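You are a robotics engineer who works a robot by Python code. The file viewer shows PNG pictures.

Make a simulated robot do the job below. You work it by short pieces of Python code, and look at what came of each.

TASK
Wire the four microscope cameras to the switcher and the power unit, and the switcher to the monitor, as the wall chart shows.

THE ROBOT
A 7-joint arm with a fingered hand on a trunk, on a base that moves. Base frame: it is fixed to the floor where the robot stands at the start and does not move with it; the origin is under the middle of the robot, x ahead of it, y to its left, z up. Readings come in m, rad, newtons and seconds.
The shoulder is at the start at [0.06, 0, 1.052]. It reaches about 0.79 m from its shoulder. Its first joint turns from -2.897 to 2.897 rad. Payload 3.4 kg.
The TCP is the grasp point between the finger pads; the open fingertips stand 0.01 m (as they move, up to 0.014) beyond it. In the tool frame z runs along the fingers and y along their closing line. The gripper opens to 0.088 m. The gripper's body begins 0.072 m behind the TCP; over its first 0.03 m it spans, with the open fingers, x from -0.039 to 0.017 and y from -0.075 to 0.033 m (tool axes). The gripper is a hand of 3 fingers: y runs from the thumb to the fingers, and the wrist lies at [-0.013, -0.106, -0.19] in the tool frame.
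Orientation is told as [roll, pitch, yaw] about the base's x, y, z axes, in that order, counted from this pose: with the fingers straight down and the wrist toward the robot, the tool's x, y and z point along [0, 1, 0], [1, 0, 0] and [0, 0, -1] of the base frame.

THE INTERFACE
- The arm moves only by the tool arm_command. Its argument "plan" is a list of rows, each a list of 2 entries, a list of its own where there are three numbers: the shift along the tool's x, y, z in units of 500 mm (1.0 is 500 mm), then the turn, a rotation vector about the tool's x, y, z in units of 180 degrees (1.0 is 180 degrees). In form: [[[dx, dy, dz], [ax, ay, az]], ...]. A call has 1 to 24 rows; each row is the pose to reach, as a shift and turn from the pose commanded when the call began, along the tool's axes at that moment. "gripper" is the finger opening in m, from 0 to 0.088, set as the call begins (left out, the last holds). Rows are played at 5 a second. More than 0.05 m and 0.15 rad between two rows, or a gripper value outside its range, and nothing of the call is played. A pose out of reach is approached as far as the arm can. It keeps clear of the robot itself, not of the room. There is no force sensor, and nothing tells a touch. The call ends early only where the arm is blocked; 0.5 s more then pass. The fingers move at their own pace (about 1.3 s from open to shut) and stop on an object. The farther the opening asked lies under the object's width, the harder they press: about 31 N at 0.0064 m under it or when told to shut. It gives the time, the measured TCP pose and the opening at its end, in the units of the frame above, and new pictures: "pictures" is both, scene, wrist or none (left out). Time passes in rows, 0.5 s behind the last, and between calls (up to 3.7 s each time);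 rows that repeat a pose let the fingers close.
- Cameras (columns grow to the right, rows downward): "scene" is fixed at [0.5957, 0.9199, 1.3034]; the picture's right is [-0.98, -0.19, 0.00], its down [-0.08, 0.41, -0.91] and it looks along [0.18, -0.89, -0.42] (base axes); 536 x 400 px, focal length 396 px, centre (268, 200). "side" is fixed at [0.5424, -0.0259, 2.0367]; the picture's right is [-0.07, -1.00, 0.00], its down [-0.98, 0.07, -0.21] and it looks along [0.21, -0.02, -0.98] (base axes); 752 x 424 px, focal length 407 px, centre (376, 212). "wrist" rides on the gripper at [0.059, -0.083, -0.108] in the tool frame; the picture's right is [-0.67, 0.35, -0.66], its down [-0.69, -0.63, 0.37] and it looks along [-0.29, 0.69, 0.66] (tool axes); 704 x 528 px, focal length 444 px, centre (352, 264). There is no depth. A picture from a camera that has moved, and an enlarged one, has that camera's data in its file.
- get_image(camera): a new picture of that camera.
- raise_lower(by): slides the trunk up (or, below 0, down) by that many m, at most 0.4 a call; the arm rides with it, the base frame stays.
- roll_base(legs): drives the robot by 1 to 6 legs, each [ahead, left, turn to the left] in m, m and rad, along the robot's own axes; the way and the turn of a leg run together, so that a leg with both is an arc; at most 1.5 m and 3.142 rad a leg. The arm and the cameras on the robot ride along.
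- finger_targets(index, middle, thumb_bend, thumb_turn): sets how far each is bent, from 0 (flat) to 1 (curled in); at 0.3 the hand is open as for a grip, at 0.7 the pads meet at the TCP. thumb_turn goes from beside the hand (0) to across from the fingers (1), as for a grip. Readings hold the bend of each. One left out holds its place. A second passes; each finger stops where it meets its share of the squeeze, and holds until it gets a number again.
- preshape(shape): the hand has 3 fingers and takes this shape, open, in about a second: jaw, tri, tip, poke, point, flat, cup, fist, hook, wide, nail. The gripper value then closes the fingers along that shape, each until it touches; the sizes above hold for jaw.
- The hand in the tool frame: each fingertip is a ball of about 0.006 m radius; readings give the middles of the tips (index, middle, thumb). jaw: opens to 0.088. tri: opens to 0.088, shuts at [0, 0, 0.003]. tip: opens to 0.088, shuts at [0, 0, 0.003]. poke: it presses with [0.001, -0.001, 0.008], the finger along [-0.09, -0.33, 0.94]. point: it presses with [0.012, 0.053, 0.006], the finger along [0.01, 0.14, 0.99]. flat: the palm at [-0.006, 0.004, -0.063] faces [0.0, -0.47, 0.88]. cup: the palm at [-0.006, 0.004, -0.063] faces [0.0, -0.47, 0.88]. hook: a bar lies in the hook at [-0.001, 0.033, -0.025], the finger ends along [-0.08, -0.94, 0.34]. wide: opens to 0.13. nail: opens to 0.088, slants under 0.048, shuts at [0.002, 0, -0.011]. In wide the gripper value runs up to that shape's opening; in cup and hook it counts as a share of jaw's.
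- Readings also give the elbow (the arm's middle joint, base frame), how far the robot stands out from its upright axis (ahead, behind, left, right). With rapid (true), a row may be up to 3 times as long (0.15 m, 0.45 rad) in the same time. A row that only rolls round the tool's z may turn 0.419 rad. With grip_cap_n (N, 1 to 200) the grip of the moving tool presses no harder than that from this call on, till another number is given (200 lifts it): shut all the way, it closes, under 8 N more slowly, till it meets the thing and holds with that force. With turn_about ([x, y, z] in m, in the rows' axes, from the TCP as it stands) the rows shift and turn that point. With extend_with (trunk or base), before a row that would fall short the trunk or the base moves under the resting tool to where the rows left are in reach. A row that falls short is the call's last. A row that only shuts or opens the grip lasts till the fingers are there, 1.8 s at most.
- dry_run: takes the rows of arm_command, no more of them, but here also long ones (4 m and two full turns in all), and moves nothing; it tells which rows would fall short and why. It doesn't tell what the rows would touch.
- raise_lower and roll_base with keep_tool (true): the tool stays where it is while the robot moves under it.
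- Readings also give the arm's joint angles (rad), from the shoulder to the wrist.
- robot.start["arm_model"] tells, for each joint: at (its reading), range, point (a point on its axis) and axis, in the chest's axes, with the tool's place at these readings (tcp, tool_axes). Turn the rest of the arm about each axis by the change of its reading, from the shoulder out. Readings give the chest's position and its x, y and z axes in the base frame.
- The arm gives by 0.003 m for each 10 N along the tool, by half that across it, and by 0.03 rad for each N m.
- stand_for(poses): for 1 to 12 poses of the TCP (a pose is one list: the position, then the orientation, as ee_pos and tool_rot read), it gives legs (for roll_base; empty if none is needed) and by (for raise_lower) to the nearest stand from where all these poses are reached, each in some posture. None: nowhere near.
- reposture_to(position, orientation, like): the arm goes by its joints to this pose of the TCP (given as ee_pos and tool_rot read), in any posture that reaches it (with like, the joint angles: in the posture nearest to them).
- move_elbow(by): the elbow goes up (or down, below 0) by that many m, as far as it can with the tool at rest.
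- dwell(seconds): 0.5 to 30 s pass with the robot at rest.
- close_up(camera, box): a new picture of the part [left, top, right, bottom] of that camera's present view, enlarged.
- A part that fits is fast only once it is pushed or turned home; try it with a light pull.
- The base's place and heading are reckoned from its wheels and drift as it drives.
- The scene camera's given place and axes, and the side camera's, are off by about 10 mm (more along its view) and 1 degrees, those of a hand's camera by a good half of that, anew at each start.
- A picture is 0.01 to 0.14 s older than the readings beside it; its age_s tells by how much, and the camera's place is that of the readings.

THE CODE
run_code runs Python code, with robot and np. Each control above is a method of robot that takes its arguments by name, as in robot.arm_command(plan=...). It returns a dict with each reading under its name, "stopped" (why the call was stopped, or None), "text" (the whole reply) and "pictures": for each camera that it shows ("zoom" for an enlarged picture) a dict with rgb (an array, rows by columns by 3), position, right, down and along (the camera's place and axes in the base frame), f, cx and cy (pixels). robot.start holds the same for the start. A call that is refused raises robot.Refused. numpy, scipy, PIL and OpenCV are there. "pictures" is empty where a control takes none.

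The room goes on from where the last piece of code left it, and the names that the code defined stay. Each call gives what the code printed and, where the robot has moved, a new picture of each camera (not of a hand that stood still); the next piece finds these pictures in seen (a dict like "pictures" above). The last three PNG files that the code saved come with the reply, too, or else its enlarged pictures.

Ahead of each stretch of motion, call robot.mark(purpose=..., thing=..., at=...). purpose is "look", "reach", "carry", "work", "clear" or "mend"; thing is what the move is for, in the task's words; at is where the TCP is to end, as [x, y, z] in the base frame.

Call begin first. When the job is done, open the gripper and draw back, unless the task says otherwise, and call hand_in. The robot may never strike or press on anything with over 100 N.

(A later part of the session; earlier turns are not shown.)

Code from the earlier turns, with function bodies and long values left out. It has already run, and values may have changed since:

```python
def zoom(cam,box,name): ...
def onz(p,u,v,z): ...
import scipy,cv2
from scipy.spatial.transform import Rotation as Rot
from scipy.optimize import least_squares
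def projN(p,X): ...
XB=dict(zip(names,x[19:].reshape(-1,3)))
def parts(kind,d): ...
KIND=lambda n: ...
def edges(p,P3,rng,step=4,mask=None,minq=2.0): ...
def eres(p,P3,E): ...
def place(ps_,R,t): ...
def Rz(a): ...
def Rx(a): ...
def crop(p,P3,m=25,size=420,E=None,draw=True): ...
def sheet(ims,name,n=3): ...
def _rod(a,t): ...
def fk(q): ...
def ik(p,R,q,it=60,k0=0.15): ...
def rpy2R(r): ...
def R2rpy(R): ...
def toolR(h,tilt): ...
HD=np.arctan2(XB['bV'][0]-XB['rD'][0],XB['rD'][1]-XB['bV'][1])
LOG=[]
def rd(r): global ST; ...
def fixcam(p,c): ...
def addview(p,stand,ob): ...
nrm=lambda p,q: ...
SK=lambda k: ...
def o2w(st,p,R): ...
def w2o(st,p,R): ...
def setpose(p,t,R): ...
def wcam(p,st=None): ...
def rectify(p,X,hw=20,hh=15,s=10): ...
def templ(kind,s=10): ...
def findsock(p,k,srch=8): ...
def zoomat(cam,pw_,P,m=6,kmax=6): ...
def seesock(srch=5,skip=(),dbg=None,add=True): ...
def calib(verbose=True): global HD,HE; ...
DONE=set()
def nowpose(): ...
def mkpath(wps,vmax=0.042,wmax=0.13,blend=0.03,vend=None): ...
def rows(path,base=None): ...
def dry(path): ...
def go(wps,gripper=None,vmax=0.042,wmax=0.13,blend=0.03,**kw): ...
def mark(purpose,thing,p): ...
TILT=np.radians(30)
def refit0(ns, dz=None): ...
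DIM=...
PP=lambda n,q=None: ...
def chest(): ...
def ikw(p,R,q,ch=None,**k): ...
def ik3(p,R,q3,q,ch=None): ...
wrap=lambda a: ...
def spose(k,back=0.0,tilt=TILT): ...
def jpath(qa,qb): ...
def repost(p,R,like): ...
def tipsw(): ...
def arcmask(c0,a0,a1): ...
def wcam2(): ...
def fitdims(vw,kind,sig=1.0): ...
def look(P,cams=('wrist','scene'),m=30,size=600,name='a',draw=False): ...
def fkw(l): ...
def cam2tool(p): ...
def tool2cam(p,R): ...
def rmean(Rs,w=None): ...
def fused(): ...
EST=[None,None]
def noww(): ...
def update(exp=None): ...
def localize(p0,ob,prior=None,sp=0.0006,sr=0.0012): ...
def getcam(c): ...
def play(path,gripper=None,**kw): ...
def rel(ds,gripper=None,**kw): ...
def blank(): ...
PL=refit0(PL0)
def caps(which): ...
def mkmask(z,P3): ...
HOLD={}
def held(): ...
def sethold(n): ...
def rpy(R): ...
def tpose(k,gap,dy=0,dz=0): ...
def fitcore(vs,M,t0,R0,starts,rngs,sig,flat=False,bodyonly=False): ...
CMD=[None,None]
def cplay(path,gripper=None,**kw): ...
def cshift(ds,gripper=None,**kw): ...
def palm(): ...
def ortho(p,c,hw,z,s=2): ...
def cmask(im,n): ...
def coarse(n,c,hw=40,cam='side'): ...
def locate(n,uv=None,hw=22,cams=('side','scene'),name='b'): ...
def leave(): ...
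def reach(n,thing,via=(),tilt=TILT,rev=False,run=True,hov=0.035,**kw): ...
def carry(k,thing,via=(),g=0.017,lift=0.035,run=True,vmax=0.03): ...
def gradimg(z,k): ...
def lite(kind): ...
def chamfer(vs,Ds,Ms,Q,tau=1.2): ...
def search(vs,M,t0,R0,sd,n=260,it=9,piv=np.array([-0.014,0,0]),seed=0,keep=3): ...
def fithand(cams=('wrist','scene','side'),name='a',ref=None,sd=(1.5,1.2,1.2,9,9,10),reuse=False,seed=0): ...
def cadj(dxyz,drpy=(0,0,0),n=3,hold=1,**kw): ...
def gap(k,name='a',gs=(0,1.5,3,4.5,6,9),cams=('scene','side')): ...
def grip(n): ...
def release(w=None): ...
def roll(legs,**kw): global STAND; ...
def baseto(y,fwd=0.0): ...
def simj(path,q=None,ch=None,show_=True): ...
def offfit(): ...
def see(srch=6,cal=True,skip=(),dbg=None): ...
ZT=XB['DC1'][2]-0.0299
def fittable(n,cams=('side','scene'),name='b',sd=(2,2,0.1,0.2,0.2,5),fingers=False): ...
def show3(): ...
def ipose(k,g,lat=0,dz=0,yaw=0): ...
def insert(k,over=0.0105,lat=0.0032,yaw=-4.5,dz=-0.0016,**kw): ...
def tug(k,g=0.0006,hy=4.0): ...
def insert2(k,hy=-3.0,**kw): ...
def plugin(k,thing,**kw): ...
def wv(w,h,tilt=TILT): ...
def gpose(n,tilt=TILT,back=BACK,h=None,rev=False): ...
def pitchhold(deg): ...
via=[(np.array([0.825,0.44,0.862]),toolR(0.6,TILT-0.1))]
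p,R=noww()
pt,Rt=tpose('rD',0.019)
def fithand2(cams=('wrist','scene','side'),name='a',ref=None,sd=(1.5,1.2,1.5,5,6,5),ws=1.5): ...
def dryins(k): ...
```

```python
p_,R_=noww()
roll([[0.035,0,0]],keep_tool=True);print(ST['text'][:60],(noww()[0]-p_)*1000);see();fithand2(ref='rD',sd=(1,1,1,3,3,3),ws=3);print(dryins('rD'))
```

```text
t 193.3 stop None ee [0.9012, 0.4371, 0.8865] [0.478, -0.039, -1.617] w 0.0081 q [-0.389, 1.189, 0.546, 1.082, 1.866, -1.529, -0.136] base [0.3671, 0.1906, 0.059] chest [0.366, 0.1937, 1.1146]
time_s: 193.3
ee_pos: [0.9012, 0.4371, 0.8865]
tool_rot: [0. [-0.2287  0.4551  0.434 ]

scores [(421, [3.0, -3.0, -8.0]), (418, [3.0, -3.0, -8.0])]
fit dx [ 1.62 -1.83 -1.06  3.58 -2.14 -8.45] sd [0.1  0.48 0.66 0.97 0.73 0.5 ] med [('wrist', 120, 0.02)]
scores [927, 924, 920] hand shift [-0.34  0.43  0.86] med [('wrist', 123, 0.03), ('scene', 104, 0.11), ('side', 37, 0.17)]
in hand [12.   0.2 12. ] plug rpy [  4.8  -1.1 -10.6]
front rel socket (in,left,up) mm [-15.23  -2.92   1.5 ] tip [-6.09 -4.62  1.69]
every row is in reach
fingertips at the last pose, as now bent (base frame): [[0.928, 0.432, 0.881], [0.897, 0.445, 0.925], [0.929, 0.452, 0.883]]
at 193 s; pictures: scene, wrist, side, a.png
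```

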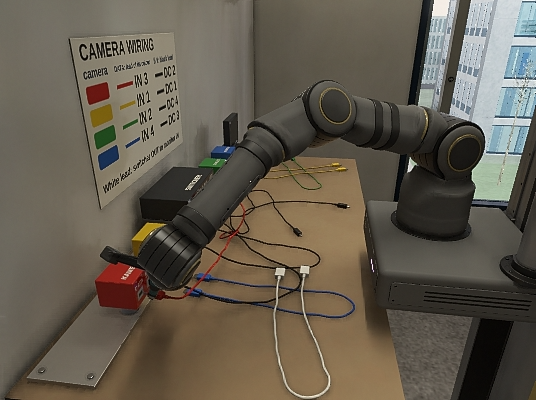

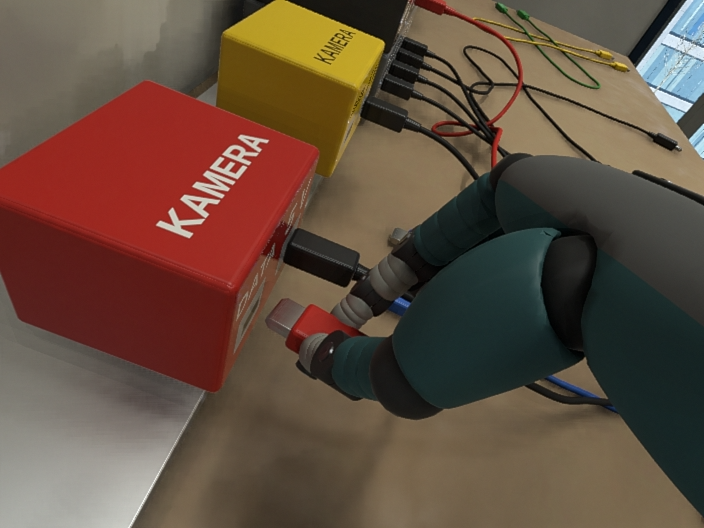

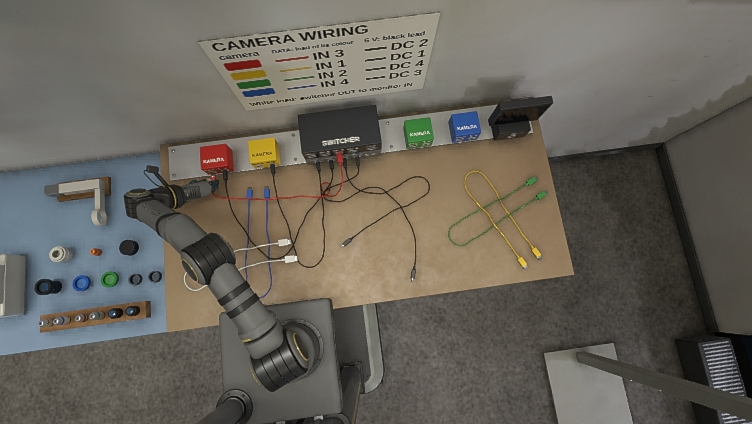

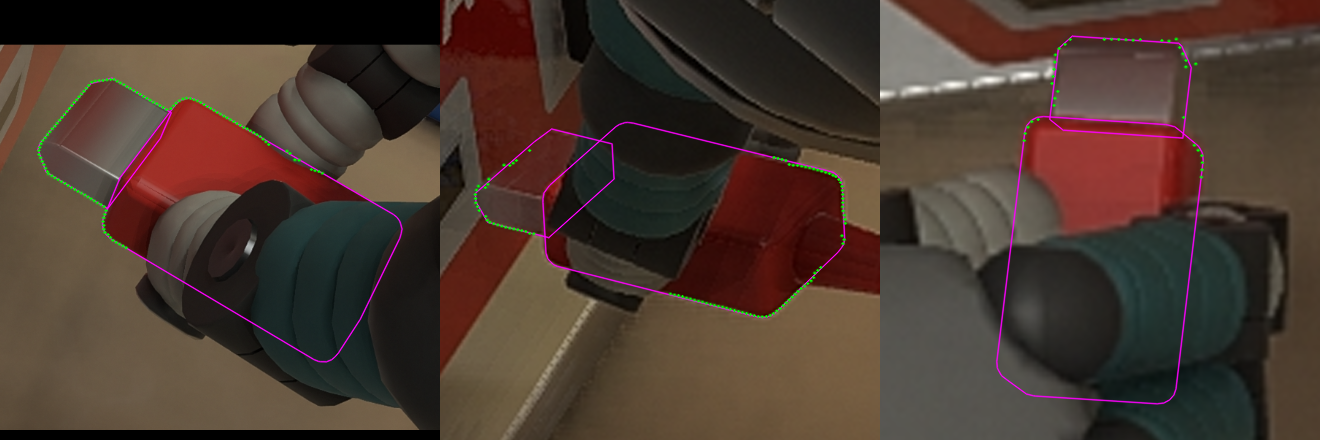

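```python
mark('work','red lead into the red camera DATA',tpose('rD',0)[0])
go([tpose('rD',0.013)],vmax=0.008,wmax=0.06);fithand2(ref='rD',sd=(1,1,1,3,3,4),ws=0.5)
t,R=held();e=Rz(-HD)@(t+R[:,0]*0.0093-XB['rD'])
if np.hypot(e[1],e[2])<0.002: plugin('rD','red lead into the red camera DATA',dz=-0.0016,over=0.0098)
```

```text
t 194.7 stop None ee [0.9023, 0.4378, 0.8853] [0.451, -0.119, -1.433] w 0.0086 q [-0.387, 1.148, 0.524, 1.187, 1.78, -1.471, -0.232] base [0.3671, 0.1906, 0.059] chest [0.366, 0.1937, 1.1146]
reading-expected mm [-0.7 -1.2 -0.6] mrad [-0.6  1.9 -2.7]
scores [(426, [-3.0, -2.0, 5.0]), (425, [-3.0, -2.0, 5.0])]
fit dx [-1.01  0.31 -0.5  -3.72 -1.55  4.71] sd [0.15 0.52 0.6  1.52 0.97 0.89] med [('wrist', 142, 0.04)]
scores [988, 987, 987] hand shift [-0.    0.45  0.01] med [('wrist', 141, 0.03), ('scene', 107, 0.06), ('side', 44, 0.07)]
in hand [11.2 -1.4 11.5] plug rpy [-3.7 -0.8  4.2]
front rel socket (in,left,up) mm [-14.35   1.51  -0.31] tip [-5.08  2.19 -0.17]
at 195 s; pictures: scene, wrist, side, a.png
```

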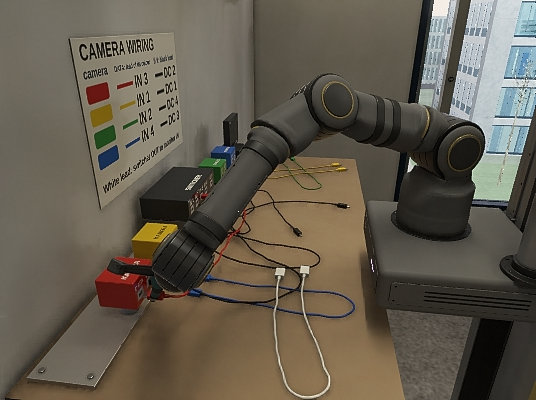

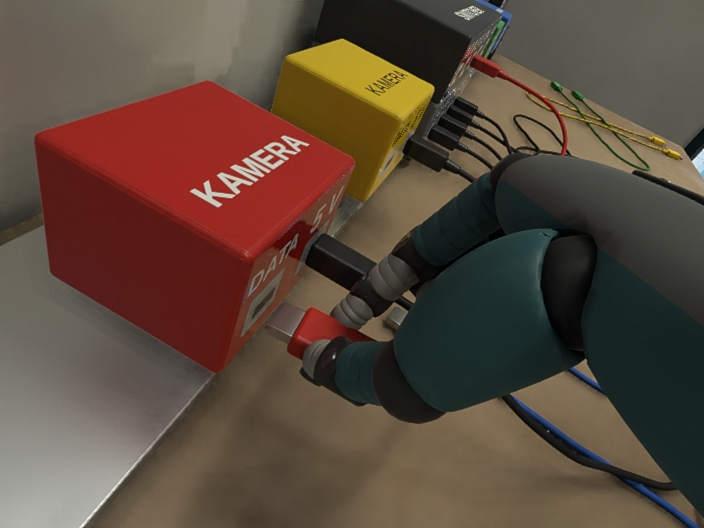

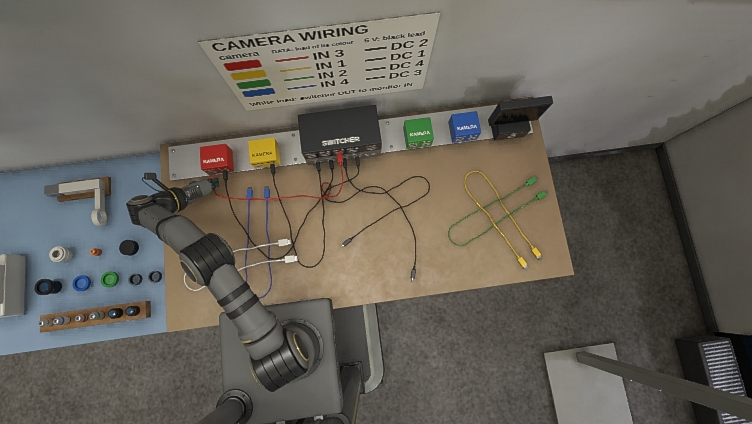

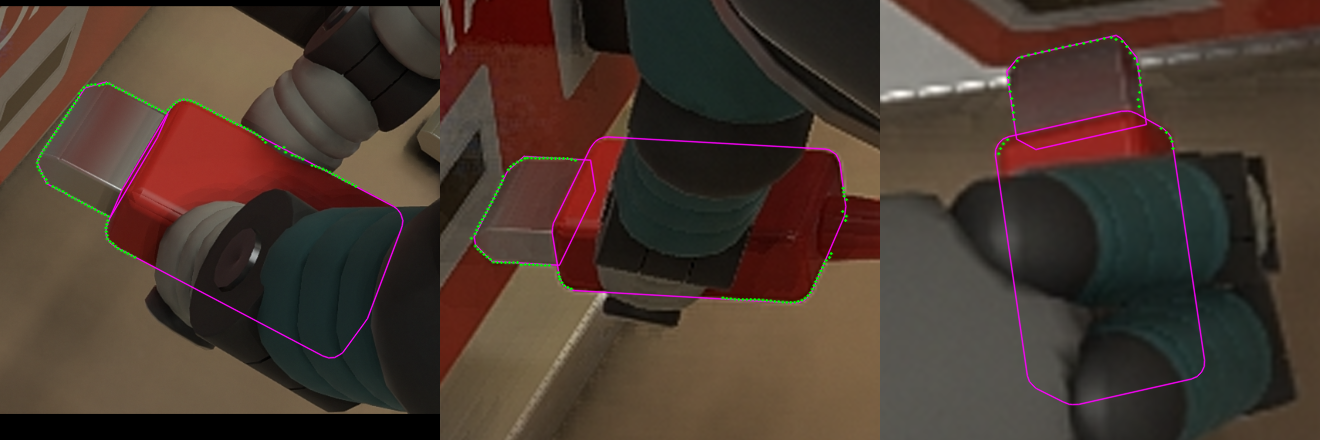

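```python
rel([[0,0,0]]*2,gripper=0.0,grip_cap_n=12);print(ST['fingertips'],ST['bend']);see();fithand2(ref='rD',sd=(1,1,1,3,3,4),ws=0.5)
```

```text
t 195.5 stop None ee [0.9021, 0.4378, 0.885] [0.451, -0.121, -1.431] w 0.0081 q [-0.387, 1.148, 0.524, 1.187, 1.78, -1.471, -0.232] base [0.3671, 0.1906, 0.059] chest [0.366, 0.1937, 1.1146]
reading-expected mm [-0.5 -1.2 -0.6] mrad [-1.1  0.7 -0.4]
[[0.0013, 0.0104, 0.0035], [-0.0069, -0.0017, -0.0491], [0.0007, -0.011, 0.0028]] [0.65, 1.0, 0.66, 1.0]
rD(4.9,4.2|0.92,1.22)
OFF [-8.1 -7.2 -9.9] chi2 0/2
loc d [-1.01 -0.42  0.02 -0.01  0.02 -0.05] chi2 1.9/2
scores [(427, [-4.0, 1.0, 1.0]), (412, [-2.0, -2.0, 3.0])]
fit dx [-0.14  0.16 -0.58 -4.47  1.5   0.64] sd [0.08 0.35 0.48 1.68 1.13 0.72] med [('wrist', 147, 0.04)]
scores [1026, 1024, 1023] hand shift [-0.08 -0.18  0.42] med [('wrist', 146, 0.02), ('scene', 104, 0.03), ('side', 42, 0.12)]
in hand [10.8 -2.  12. ] plug rpy [-7.3 -0.2  5.6]
front rel socket (in,left,up) mm [-14.74   2.21  -0.78] tip [-5.48  3.12 -0.74]
at 196 s; pictures: scene, wrist, side, a.png
```

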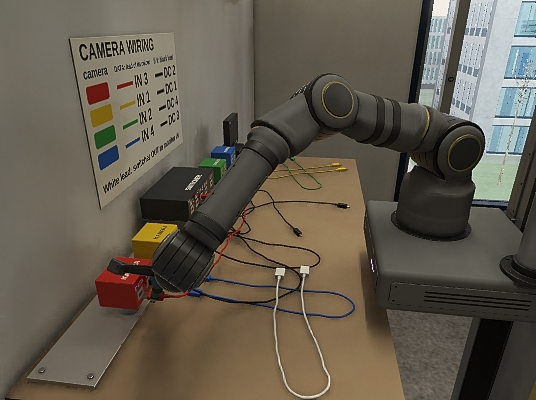

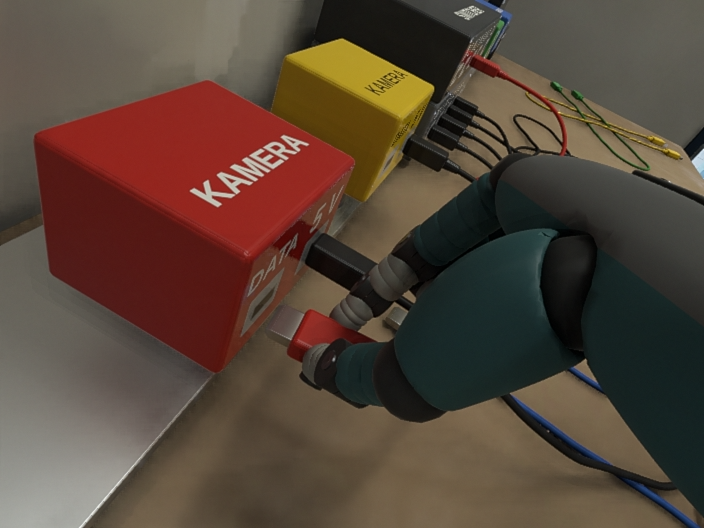

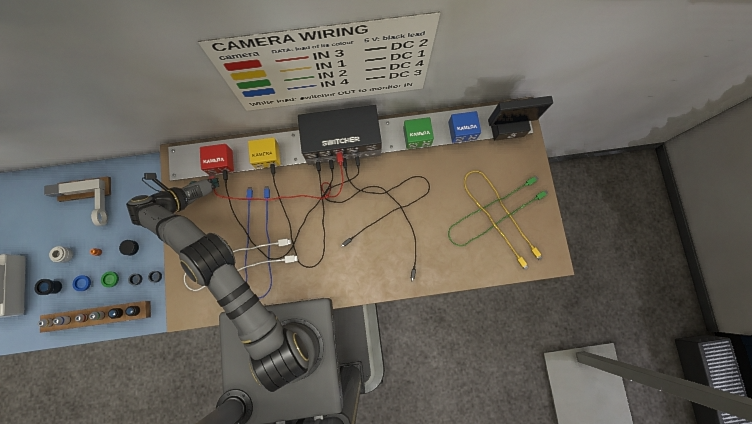

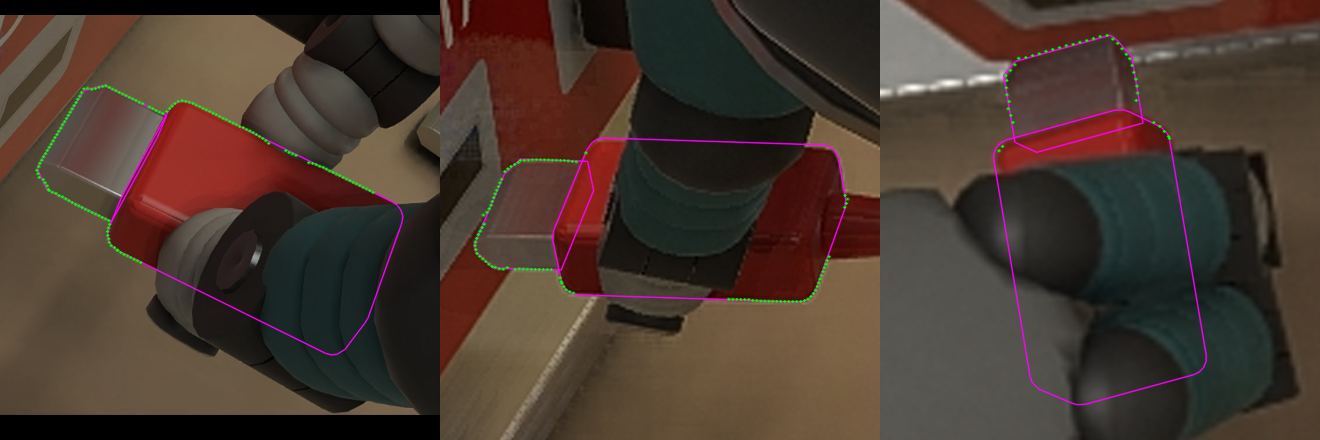

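```python
def enter(k,**kw):
    CMD[0],CMD[1]=noww();t0,Rp=held();d=Rz(-HD)@(t0+Rp[:,0]*0.0093-XB[k]);g0=0.0093-d[0];path=[]
    fr=[0.75,1] if np.hypot(d[1],d[2])<0.003 else [0.45,0.85,1];g1=min(0.0135,g0)
    for i,s in enumerate(fr):
        p,R=ipose(k,g0+(g1-g0)*(i+1)/len(fr));p0=CMD[0]+Rz(HD)@[(g0-g1)*(i+1)/len(fr),0,0];path.append(((1-s)*p0+s*p,rmean([CMD[1],R],[1-s+1e-9,s])))
    path+=[ipose(k,g) for g in(0.011,0.0085,0.006,0.0045)];cplay(path,**kw);return gap(k,gs=(4,5.5,7,9.3))
def press(k,over=0.010,lat=0.0027,dz=-0.0016,hy=-3,cap=20):
    R0=Rz(HD)@HOLD['R'].T;y0=np.degrees(wrap(np.arctan2(-R0[0,1],R0[1,1])+np.pi-HD));yaw=float(np.clip(hy-y0,-6,0));path=[]
    for g in [0.003,0.0,-0.0035,-0.0035-(over-0.0035)*0.55,-over,-over]:
        s=np.clip((0.0053-g)/0.008,0,1);path.append(ipose(k,g,lat*s,dz*s,yaw*s))
    cplay(path,gripper=0.0,grip_cap_n=cap);g=gap(k)
    if 0.35<=g<2.5: cadj([g+1.7,0.3,-0.4],n=2,hold=0);g=gap(k,gs=(0,1.5,3))
    if g<0.35:
        g=tug(k)
        if g<0.35: DONE.add(k);print('DONE',k)
g=enter('rD')
if g<7: press('rD')
```

```text
t 197.8 stop None ee [0.9116, 0.4355, 0.8873] [0.445, 0.008, -1.528] w 0.0074 q [-0.333, 1.154, 0.567, 1.134, 1.85, -1.436, -0.211] base [0.367, 0.1906, 0.059] chest [0.3654, 0.1928, 1.114]
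reading-cmd mm [-0.3  0.7  0.2] mrad [ 2.8 -1.2  1. ] tips [0.0006, 0.0103, 0.0046] [-0.0012, -0.0095, 0.0014]
GAP rD 7.19 [-0.  -1.6] rpy [ 3.8 -0.   8.2] alts [(520, np.float64(7.2)), (491, np.float64(7.6)), (361, np.float64(7.9)), (318, np.float64(5.7)), (311, np.float64(8.8)), (245, np.float64(4.0))] in hand [ 7.9  0.2 12.7] was [10.8 -2.  12. ]
at 198 s; pictures: scene, wrist, side, a.png
```

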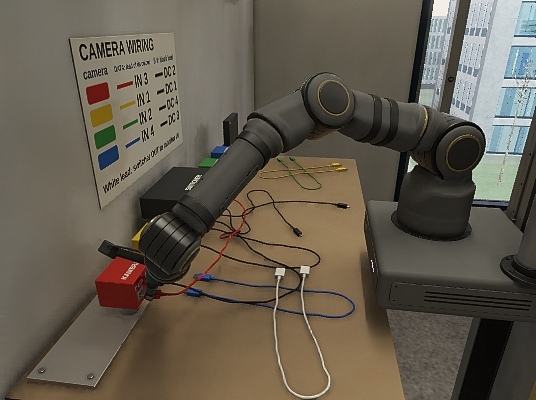

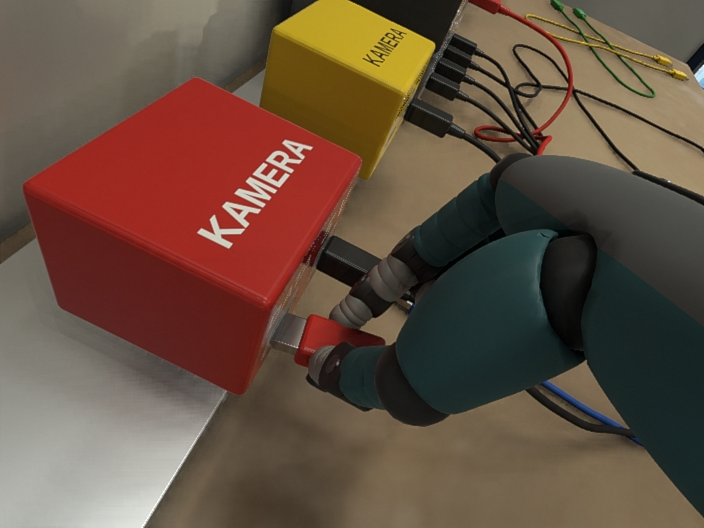

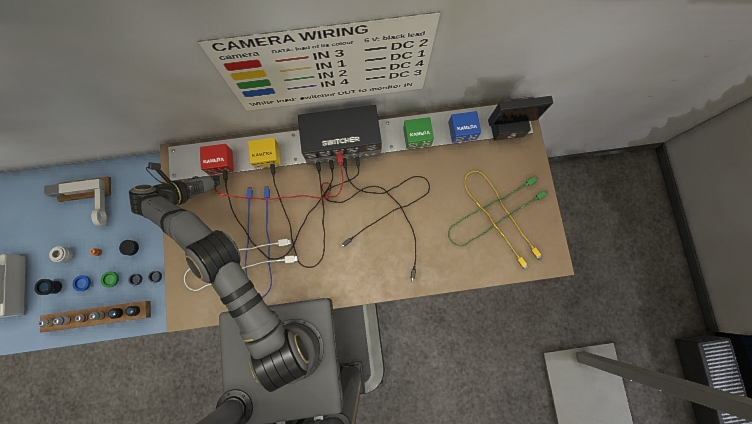

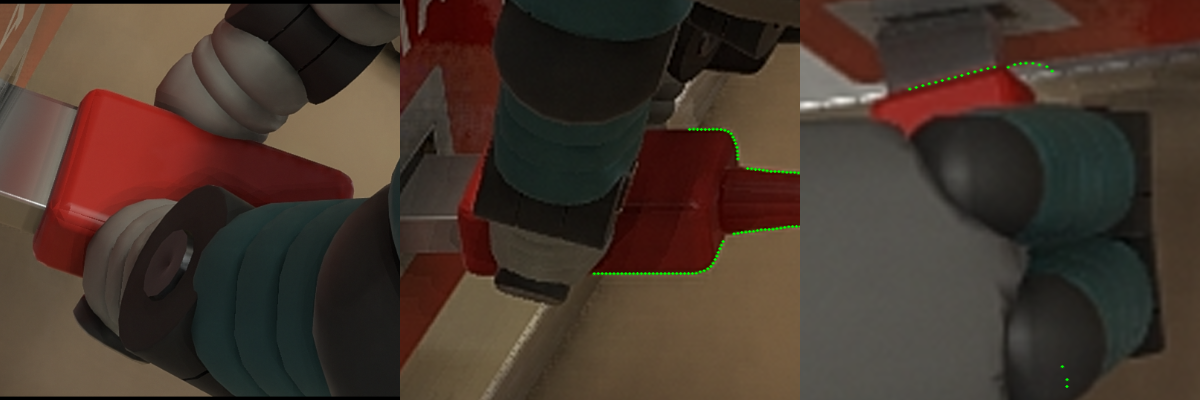

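```python
mark('mend','red plug that missed the DATA socket',noww()[0])
cshift([[-3,0,0],[-6,0,0]]);fithand2(ref='rD',sd=(1.2,1.5,1,4,4,6),ws=0.8)
zoom('scene',[140,190,290,310],'b')
```

```text
t 198.9 stop None ee [0.908, 0.4357, 0.8856] [0.444, 0.009, -1.527] w 0.0073 q [-0.33, 1.138, 0.569, 1.169, 1.85, -1.433, -0.192] base [0.3672, 0.1907, 0.059] chest [0.3658, 0.1942, 1.1147]
reading-cmd mm [ 2.4  0.3 -0.8] mrad [ 3.3 -2.4  2.5] tips [0.0006, 0.0103, 0.0046] [0.0022, -0.0111, 0.0018]
scores [(364, [8.0, 0.0, -2.0]), (361, [6.0, 1.0, -2.0])]
fit dx [ 0.2   1.29  2.15  7.27 -0.35 -1.44] sd [0.12 0.75 1.12 1.74 0.73 0.62] med [('wrist', 135, 0.05)]
scores [901, 890, 890] hand shift [-1.54 -1.58 -0.31] med [('wrist', 136, 0.06), ('scene', 108, 0.06), ('side', 27, 0.24)]
in hand [11.7 -2.3 11. ] plug rpy [ 6.3 -1.7 -0.1]
front rel socket (in,left,up) mm [-9.32 -0.81  0.15] tip [-0.03 -0.84  0.42]
at 199 s; pictures: scene, wrist, side, a.png, b.png
```

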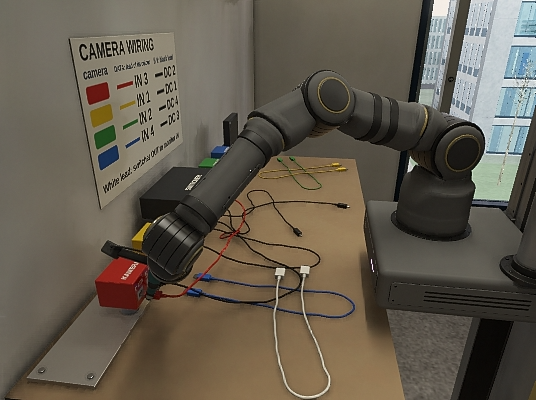

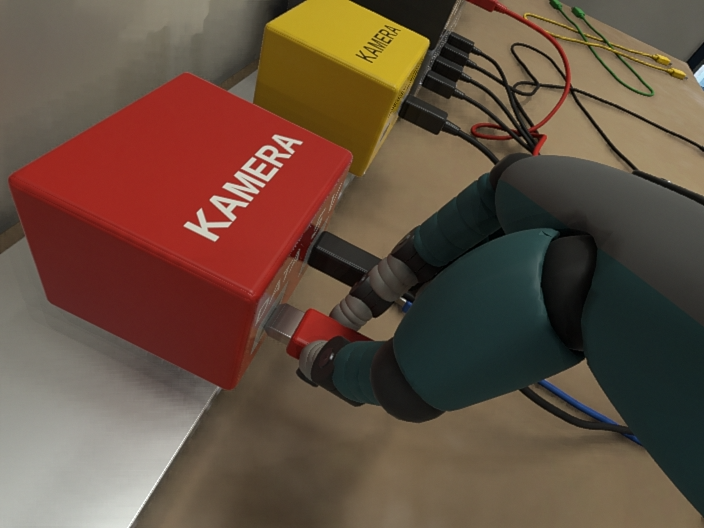

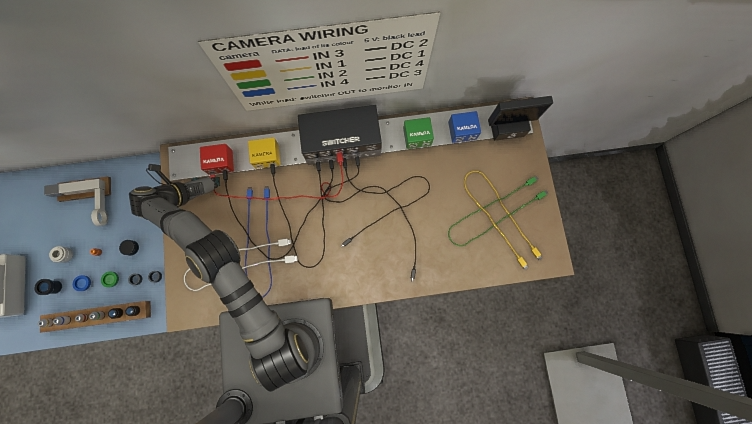

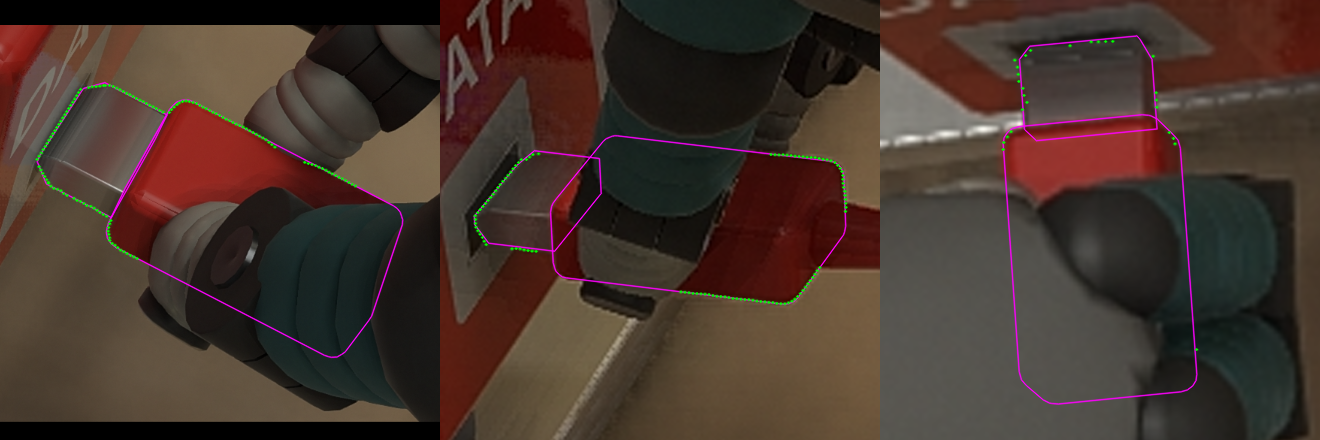

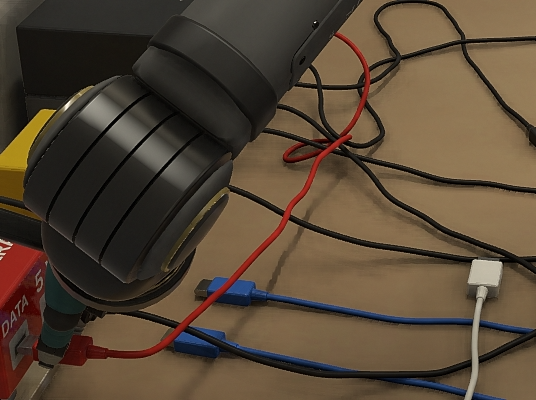

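```python
mark('work','red lead into the red camera DATA',tpose('rD',0)[0])
CMD[0],CMD[1]=noww();t,R=held();HOLD['R']=HOLD['R']@Rx(np.radians(-2))
cplay([ipose('rD',g,-0.0002) for g in(0.0102,0.0095,0.008,0.006,0.0045)]);g=gap('rD',gs=(4,5.5,7,9.3))
if g<6.5 and abs(HOLD['g'][0][2]-XB['rD'][2])<0.001: press('rD')
```

```text
t 200.6 stop None ee [0.9113, 0.4366, 0.8878] [0.414, -0.071, -1.526] w 0.0077 q [-0.386, 1.21, 0.546, 1.028, 1.848, -1.52, -0.284] base [0.3671, 0.1906, 0.059] chest [0.3654, 0.194, 1.1147]
reading-cmd mm [-0.1  1.3  1.3] mrad [-3.5  2.6 -2.1] tips [0.0006, 0.0103, 0.0046] [0.0001, -0.0105, 0.0014]
GAP rD 6.99 [ 0.1 -0.5] rpy [ 1.4 -0.8  4.2] alts [(540, np.float64(7.0)), (537, np.float64(7.9)), (520, np.float64(7.8)), (511, np.float64(7.7)), (330, np.float64(5.8)), (314, np.float64(10.4))] in hand [ 8.8 -0.8 11.9] was [11.7 -2.3 11. ]
at 201 s; pictures: scene, wrist, side, a.png
```

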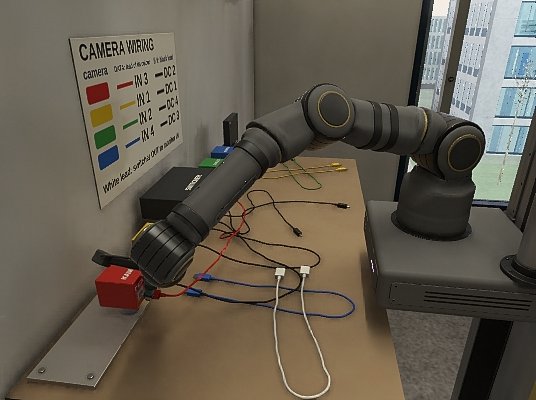

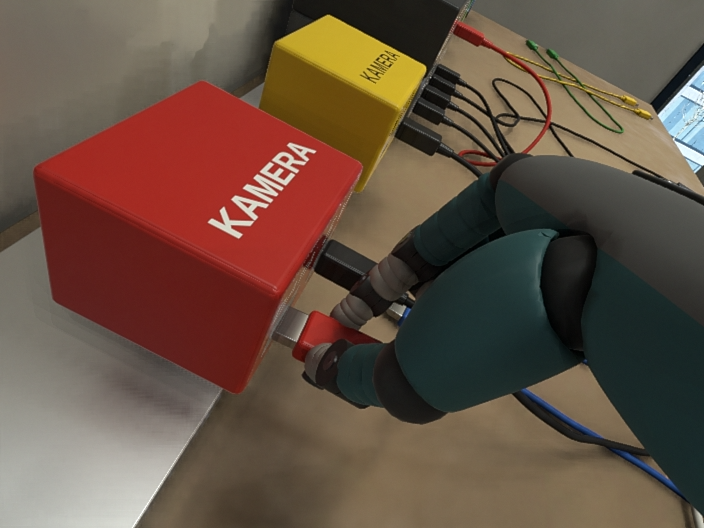

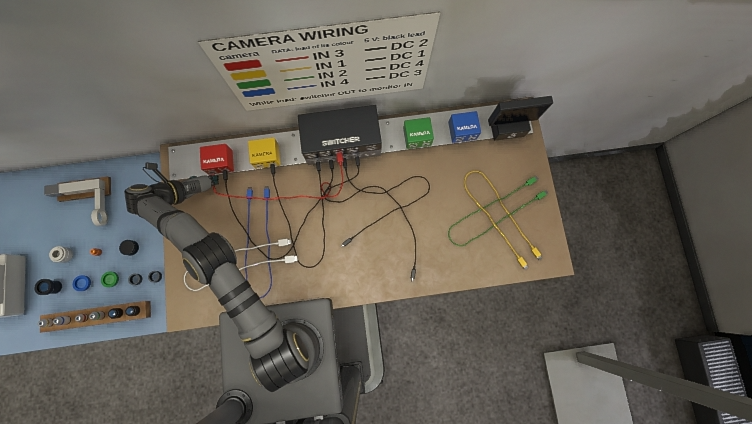

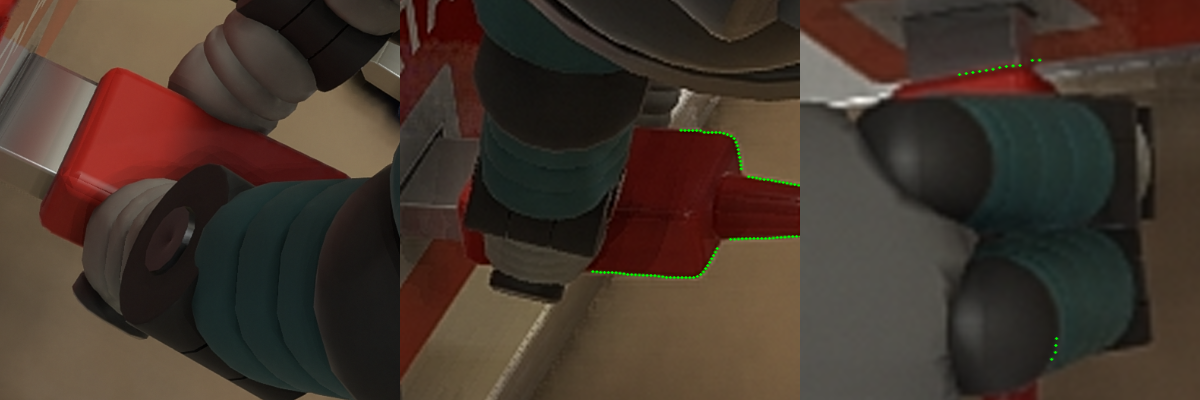

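```python
def holeP(k):
    w,h={'dc':(6.6,6.6),'usb':(13,5.6),'hd':(15,5.6)}[SK(k)];return XB[k]+np.array([[0,a*w/2000,b*h/2000] for a in(-1,1) for b in(-1,1)])@Rz(HD).T
def mouth(k,name='b',size=560):
    ims=[]
    for c in('wrist','scene','side'):
        P=[holeP(k)];z=zoomat(c,getcam(c),np.r_[P[0],P[0]-Rz(HD)@[0.012,0,0]],20);kk=z['f']/np.linalg.norm(XB[k]-z['position'])/1000;ims.append(crop(z,P,10*kk,size))
    sheet(ims,name,3)
sv_=(HOLD['t'].copy(),HOLD['R'].copy());HOLD['t']=HOLD['t']-HOLD['R'][:,0]*0.003
fithand2(ref='rD',sd=(1.2,1.5,1,4,4,6),ws=1);mouth('rD')
```

```text
scores [(407, [0.0, -0.0, 3.0]), (392, [-0.0, -0.0, 3.0])]
fit dx [ 0.99 -0.52 -0.15  0.14 -1.12  3.32] sd [0.07 0.63 0.8  1.58 0.8  0.66] med [('wrist', 140, 0.05)]
scores [924, 923, 922] hand shift [-1.64 -0.04 -0.14] med [('wrist', 135, 0.04), ('scene', 105, 0.06), ('side', 27, 0.24)]
in hand [ 9.9 -2.5 10.1] plug rpy [0.2 0.5 2. ]
front rel socket (in,left,up) mm [-8.32  1.39  1.2 ] tip [0.97 1.71 1.12]
at 201 s; pictures: a.png, b.png
```

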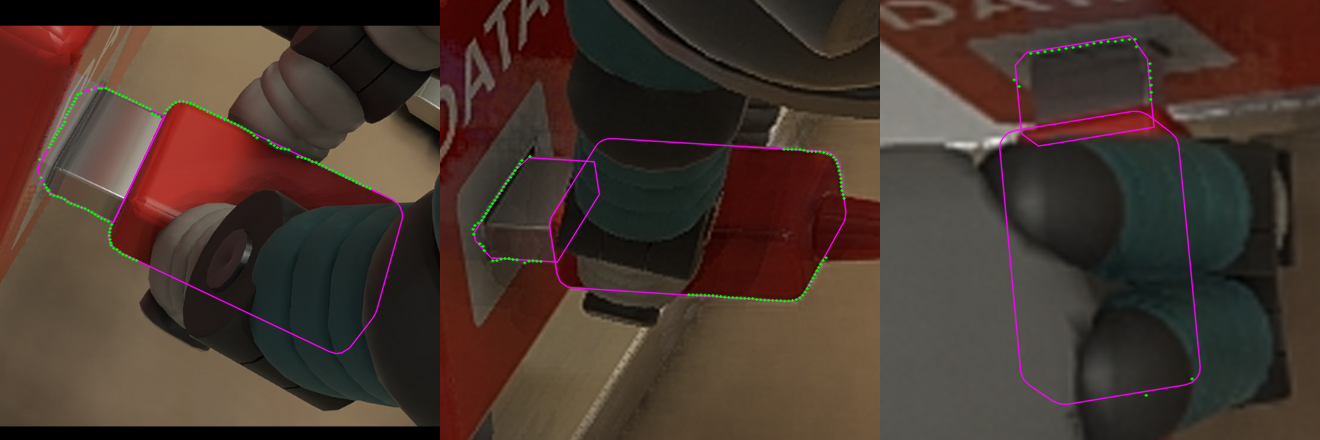

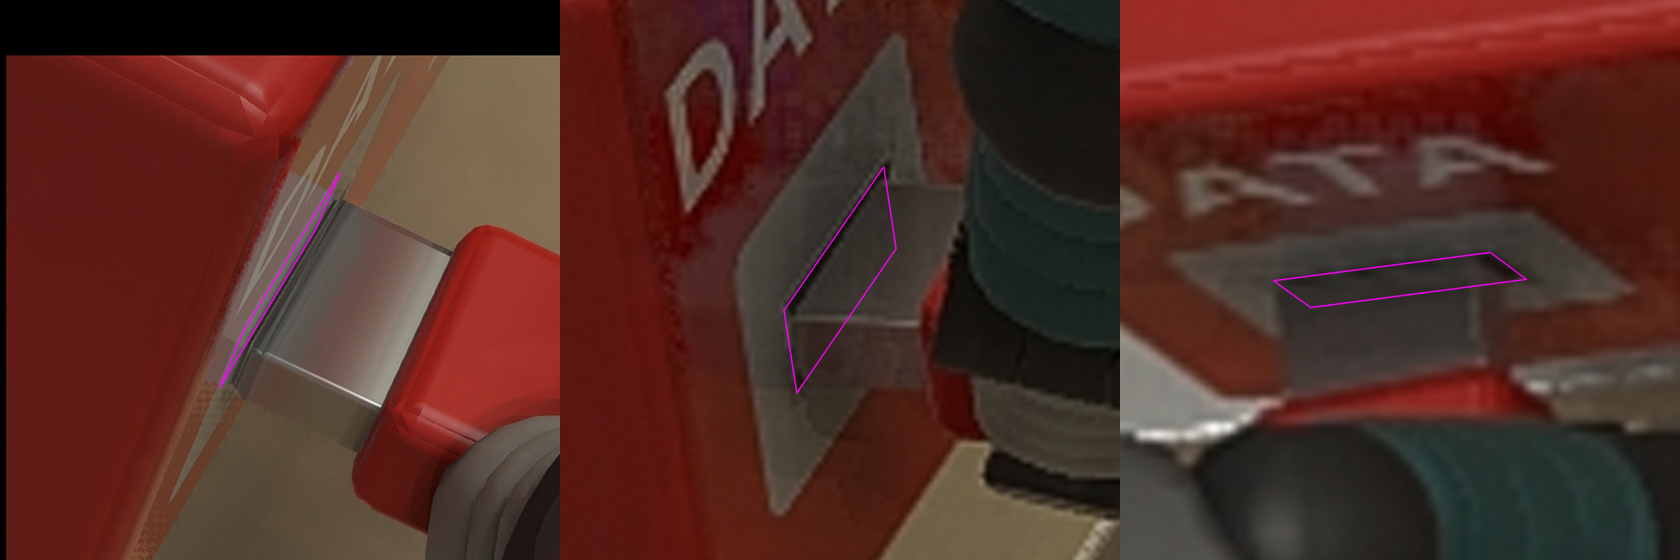

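```python
HOLD['t'],HOLD['R']=sv_
press('rD',over=0.0095,hy=-4)
```

```text
t 202.3 stop None ee [0.9209, 0.4406, 0.8875] [0.412, -0.07, -1.576] w 0.0057 q [-0.428, 1.299, 0.541, 0.836, 1.859, -1.573, -0.347] base [0.3671, 0.1906, 0.059] chest [0.364, 0.1928, 1.1148]
reading-cmd mm [-3.7  0.9  2.9] mrad [-2.9  5.4 -5.7] tips [0.0014, 0.0119, 0.004] [-0.0019, -0.0067, 0.0013]
GAP rD 0.10 [-0.1  0.2] rpy [ 0.8 -0.6  1. ] alts [(599, np.float64(0.1)), (579, np.float64(0.2)), (367, np.float64(5.3)), (360, np.float64(2.5)), (360, np.float64(0.1)), (355, np.float64(0.5))] in hand [6.1 1.  9.9] was [11.7 -2.3 11. ]
t 203.6 stop None ee [0.9175, 0.4376, 0.8863] [0.419, -0.068, -1.431] w 0.0058 q [-0.36, 1.169, 0.543, 1.114, 1.805, -1.443, -0.307] base [0.3673, 0.1907, 0.059] chest [0.3671, 0.194, 1.1123]
reading-cmd mm [ 2.1  1.5 -0. ] mrad [-2.3 -1.7 -0.6] tips [0.0015, 0.0098, 0.004] [0.0042, -0.0085, 0.0018]
GAP rD -0.29 [0.3 0.1] rpy [ 4.6 -0.9  0.4] alts [(537, np.float64(-0.3)), (513, np.float64(-0.2)), (325, np.float64(2.4)), (298, np.float64(1.4)), (296, np.float64(1.3)), (294, np.float64(2.4))] in hand [10.4  0.4 10.6] was [11.7 -2.3 11. ]
DONE rD
at 204 s; pictures: scene, wrist, side, a.png
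```

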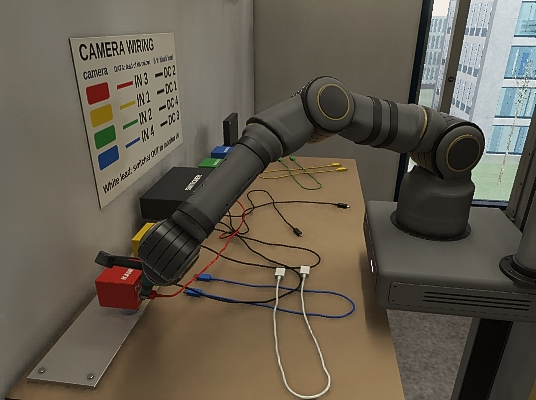

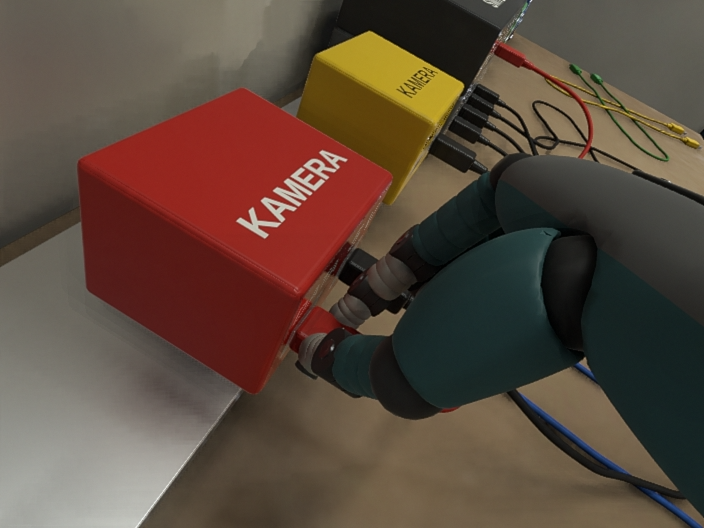

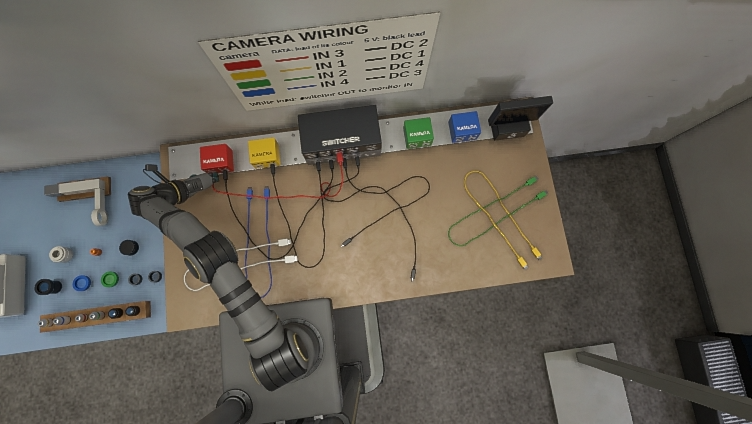

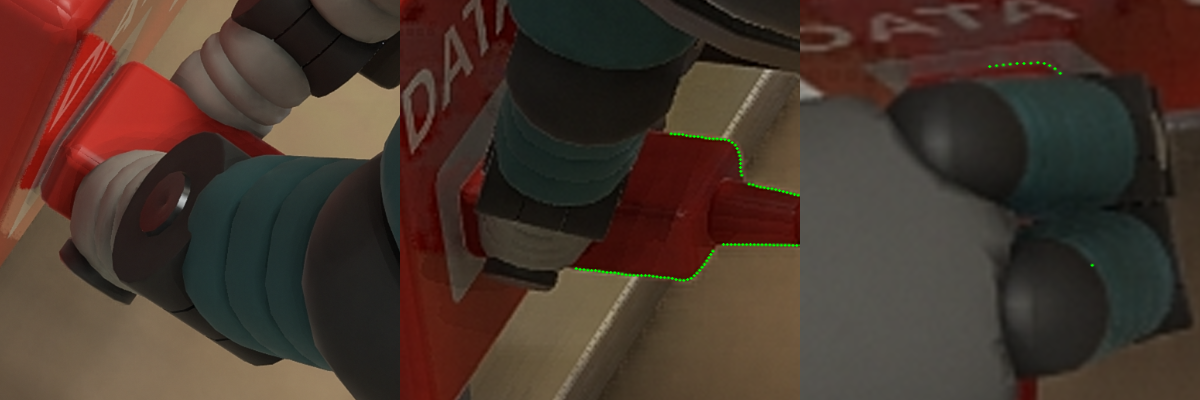

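```python
a=fixcam(zoom('side',[205,160,335,235],'a'),'s');b=fixcam(zoom('scene',[150,225,270,315],'b'),'c')
def curve(pa,pb,n,step=14):
    """3D points of a coloured cable from two pictures"""
    ma=cmask(pa['rgb'],n);mb=cv2.distanceTransform(cmask(pb['rgb'],n).astype(np.uint8),cv2.DIST_L2,3);out=[]
    for u in range(0,ma.shape[1],step):
        vs=np.nonzero(ma[:,u])[0]
        for grp in np.split(vs,np.nonzero(np.diff(vs)>1)[0]+1):
            if not 2<len(grp)<16: continue
            zs=np.arange(ZT,ZT+0.1,0.0005);P=np.array([onz(pa,u+.5,grp.mean()+.5,z) for z in zs]);q=projN(pb,P).astype(int);ok=(q[:,0]>=0)&(q[:,1]>=0)&(q[:,0]<mb.shape[1])&(q[:,1]<mb.shape[0])
            if ok.any():
                s=mb[q[ok,1],q[ok,0]]
                if 1.5<s.max()<9: out.append(P[ok][s.argmax()])
    return np.array(out)
print(curve(a,b,'R',28).round(3))
locate('U2',name='c');locate('U1',name=None)
```

```text
[[0.867 0.413 0.878]
 [0.863 0.399 0.877]
 [0.86  0.385 0.877]
 [0.857 0.371 0.876]
 [0.854 0.357 0.874]
 [0.853 0.343 0.871]
 [0.851 0.33  0.869]
 [0.848 0.315 0.869]
 [0.846 0.301 0.867]
 [0.843 0.287 0.866]
 [0.841 0.273 0.866]
 [0.841 0.258 0.864]
 [0.842 0.244 0.862]
 [0.841 0.23  0.86 ]
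 [0.839 0.216 0.859]
 [0.84  0.201 0.858]
 [0.841 0.187 0.858]
 [0.84  0.172 0.86 ]
 [0.839 0.157 0.857]
 [0.837 0.143 0.855]
 [0.835 0.129 0.852]
 [0.881 0.115 0.831]
 [0.833 0.113 0.86 ]
 [0.885 0.1   0.822]]
coarse U2 0.84 [0.88   0.2865 0.8234 0.    ] 0.0
scores [(1202, [0.0, 0.0, -1.0]), (1200, [0.0, 0.0, -1.0]), (1168, [0.0, 0.0, -1.0])]
fit dx [-0.54 -0.09  0.11  0.13  0.11 -1.41] sd [0.08 0.06 0.06 0.39 0.18 0.2 ] med [('side', 126, 0.08), ('scene', 181, 0.05)]
U2 [ 0.8794  0.2861  0.8236 -0.0247] heading -1.4 [ 0.1  0.1 -5. ]
coarse U1 0.8 [ 0.8807  0.3385  0.8234 -0.0524] -3.0
scores [(1228, [0.0, 0.0, -1.0]), (1225, [0.0, 0.0, -0.0]), (1208, [0.0, 0.0, -0.0])]
fit dx [-0.13 -0.33  0.12  0.04  0.07 -0.51] sd [0.07 0.06 0.06 0.3  0.16 0.19] med [('side', 125, 0.1), ('scene', 186, 0.06)]
U1 [ 0.8806  0.3381  0.8236 -0.0612] heading -3.5 [ 0.   0.1 -7.1]
at 204 s; pictures: a.png, b.png, c.png
```

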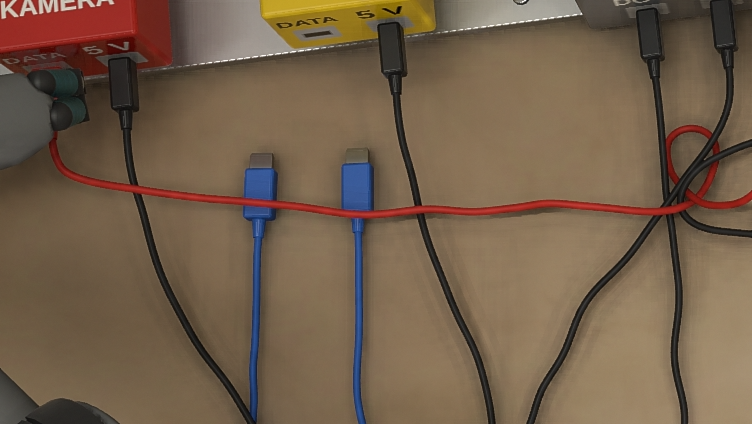

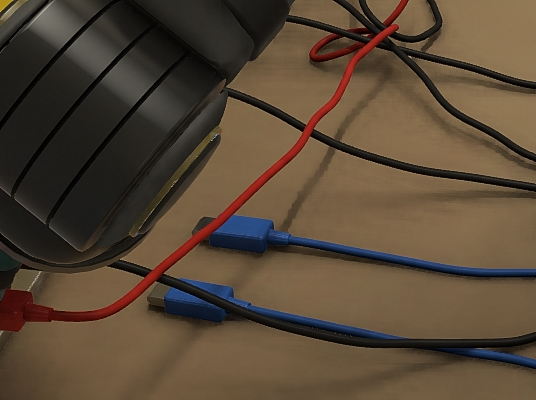

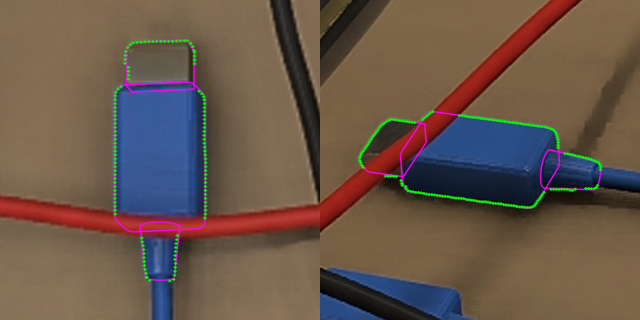

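```python
def reachlow(n,thing,via,run=True):
    pg,Rg=gpose(n);d=Rz(PL[n][3])@[1,0,0]
    path=mkpath(list(via)+[(pg-0.065*d+[0,0,0.016],Rg),(pg-0.02*d+[0,0,0.007],Rg)],vmax=0.034,blend=0.02)[:-1]+[(pg-0.015*d+[0,0,0.006],Rg),(pg-0.005*d+[0,0,0.004],Rg),(pg+[0,0,0.001],Rg),(pg,Rg)]
    simj(path);dd=dry(path);print(len(path),dd)
    if run and dd.startswith('every'):
        mark('reach',thing,pg);play(path,gripper=DIM[KIND(n)][1]/1000+0.015);return True
mark('clear','red lead',leave()[0]);release()
R0_=toolR(0,TILT)
CAP=18
if reachlow('U2','blue lead',[leave(),(np.array([0.82,0.39,0.925]),R0_),(np.array([0.775,0.30,0.885]),R0_)]):
    grip('U2')
blank()
```

```text
t 205.9 stop None ee [0.9151, 0.4389, 0.8862] [0.417, -0.069, -1.432] w 0.0279 q [-0.36, 1.168, 0.545, 1.117, 1.806, -1.447, -0.307] base [0.3671, 0.1906, 0.059] chest [0.3655, 0.1933, 1.1147]
reading-cmd mm [0.3 2.5 0.6] mrad [-2.8 -0.2 -2.5] tips [0.0, 0.019, 0.0027] [0.0, -0.0199, 0.0021]
sim q end [-0.1   0.97  0.43  1.78  1.65 -1.15  0.23] q5 1.65 1.89 q6 -1.46 -1.15 min|q6| 1.15 q7 -0.28 0.38 q4 1.18 2.12
14 every row is in reach
fingertips at the last pose, as now bent (base frame): [[0.869, 0.273, 0.825], [0.841, 0.295, 0.859], [0.869, 0.312, 0.827]]
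t 209.0 stop None ee [0.8666, 0.2909, 0.83] [0.522, 0.001, -1.583] w 0.0311 q [-0.106, 0.953, 0.421, 1.792, 1.662, -1.134, 0.225] base [0.3671, 0.1906, 0.059] chest [0.3661, 0.1938, 1.1142]
reading-expected mm [-0.3 -0.9  2.5] mrad [2.1 2.1 3.3]
t 210.3 stop None ee [0.8662, 0.2897, 0.8312] [0.526, -0.001, -1.584] w 0.0052 q [-0.106, 0.953, 0.419, 1.791, 1.66, -1.138, 0.225] base [0.3671, 0.1906, 0.059] chest [0.3661, 0.1936, 1.1142]
reading-expected mm [ 0.2 -1.5  0.7] mrad [-3.6 -3.4 -2.1]
tips [[0.0008, 0.0128, 0.0049], [-0.0067, -0.0029, -0.0395], [-0.0005, -0.0129, 0.0035]] [12.2 -1.  14.6]
at 210 s; pictures: scene, wrist, side, a.png
```

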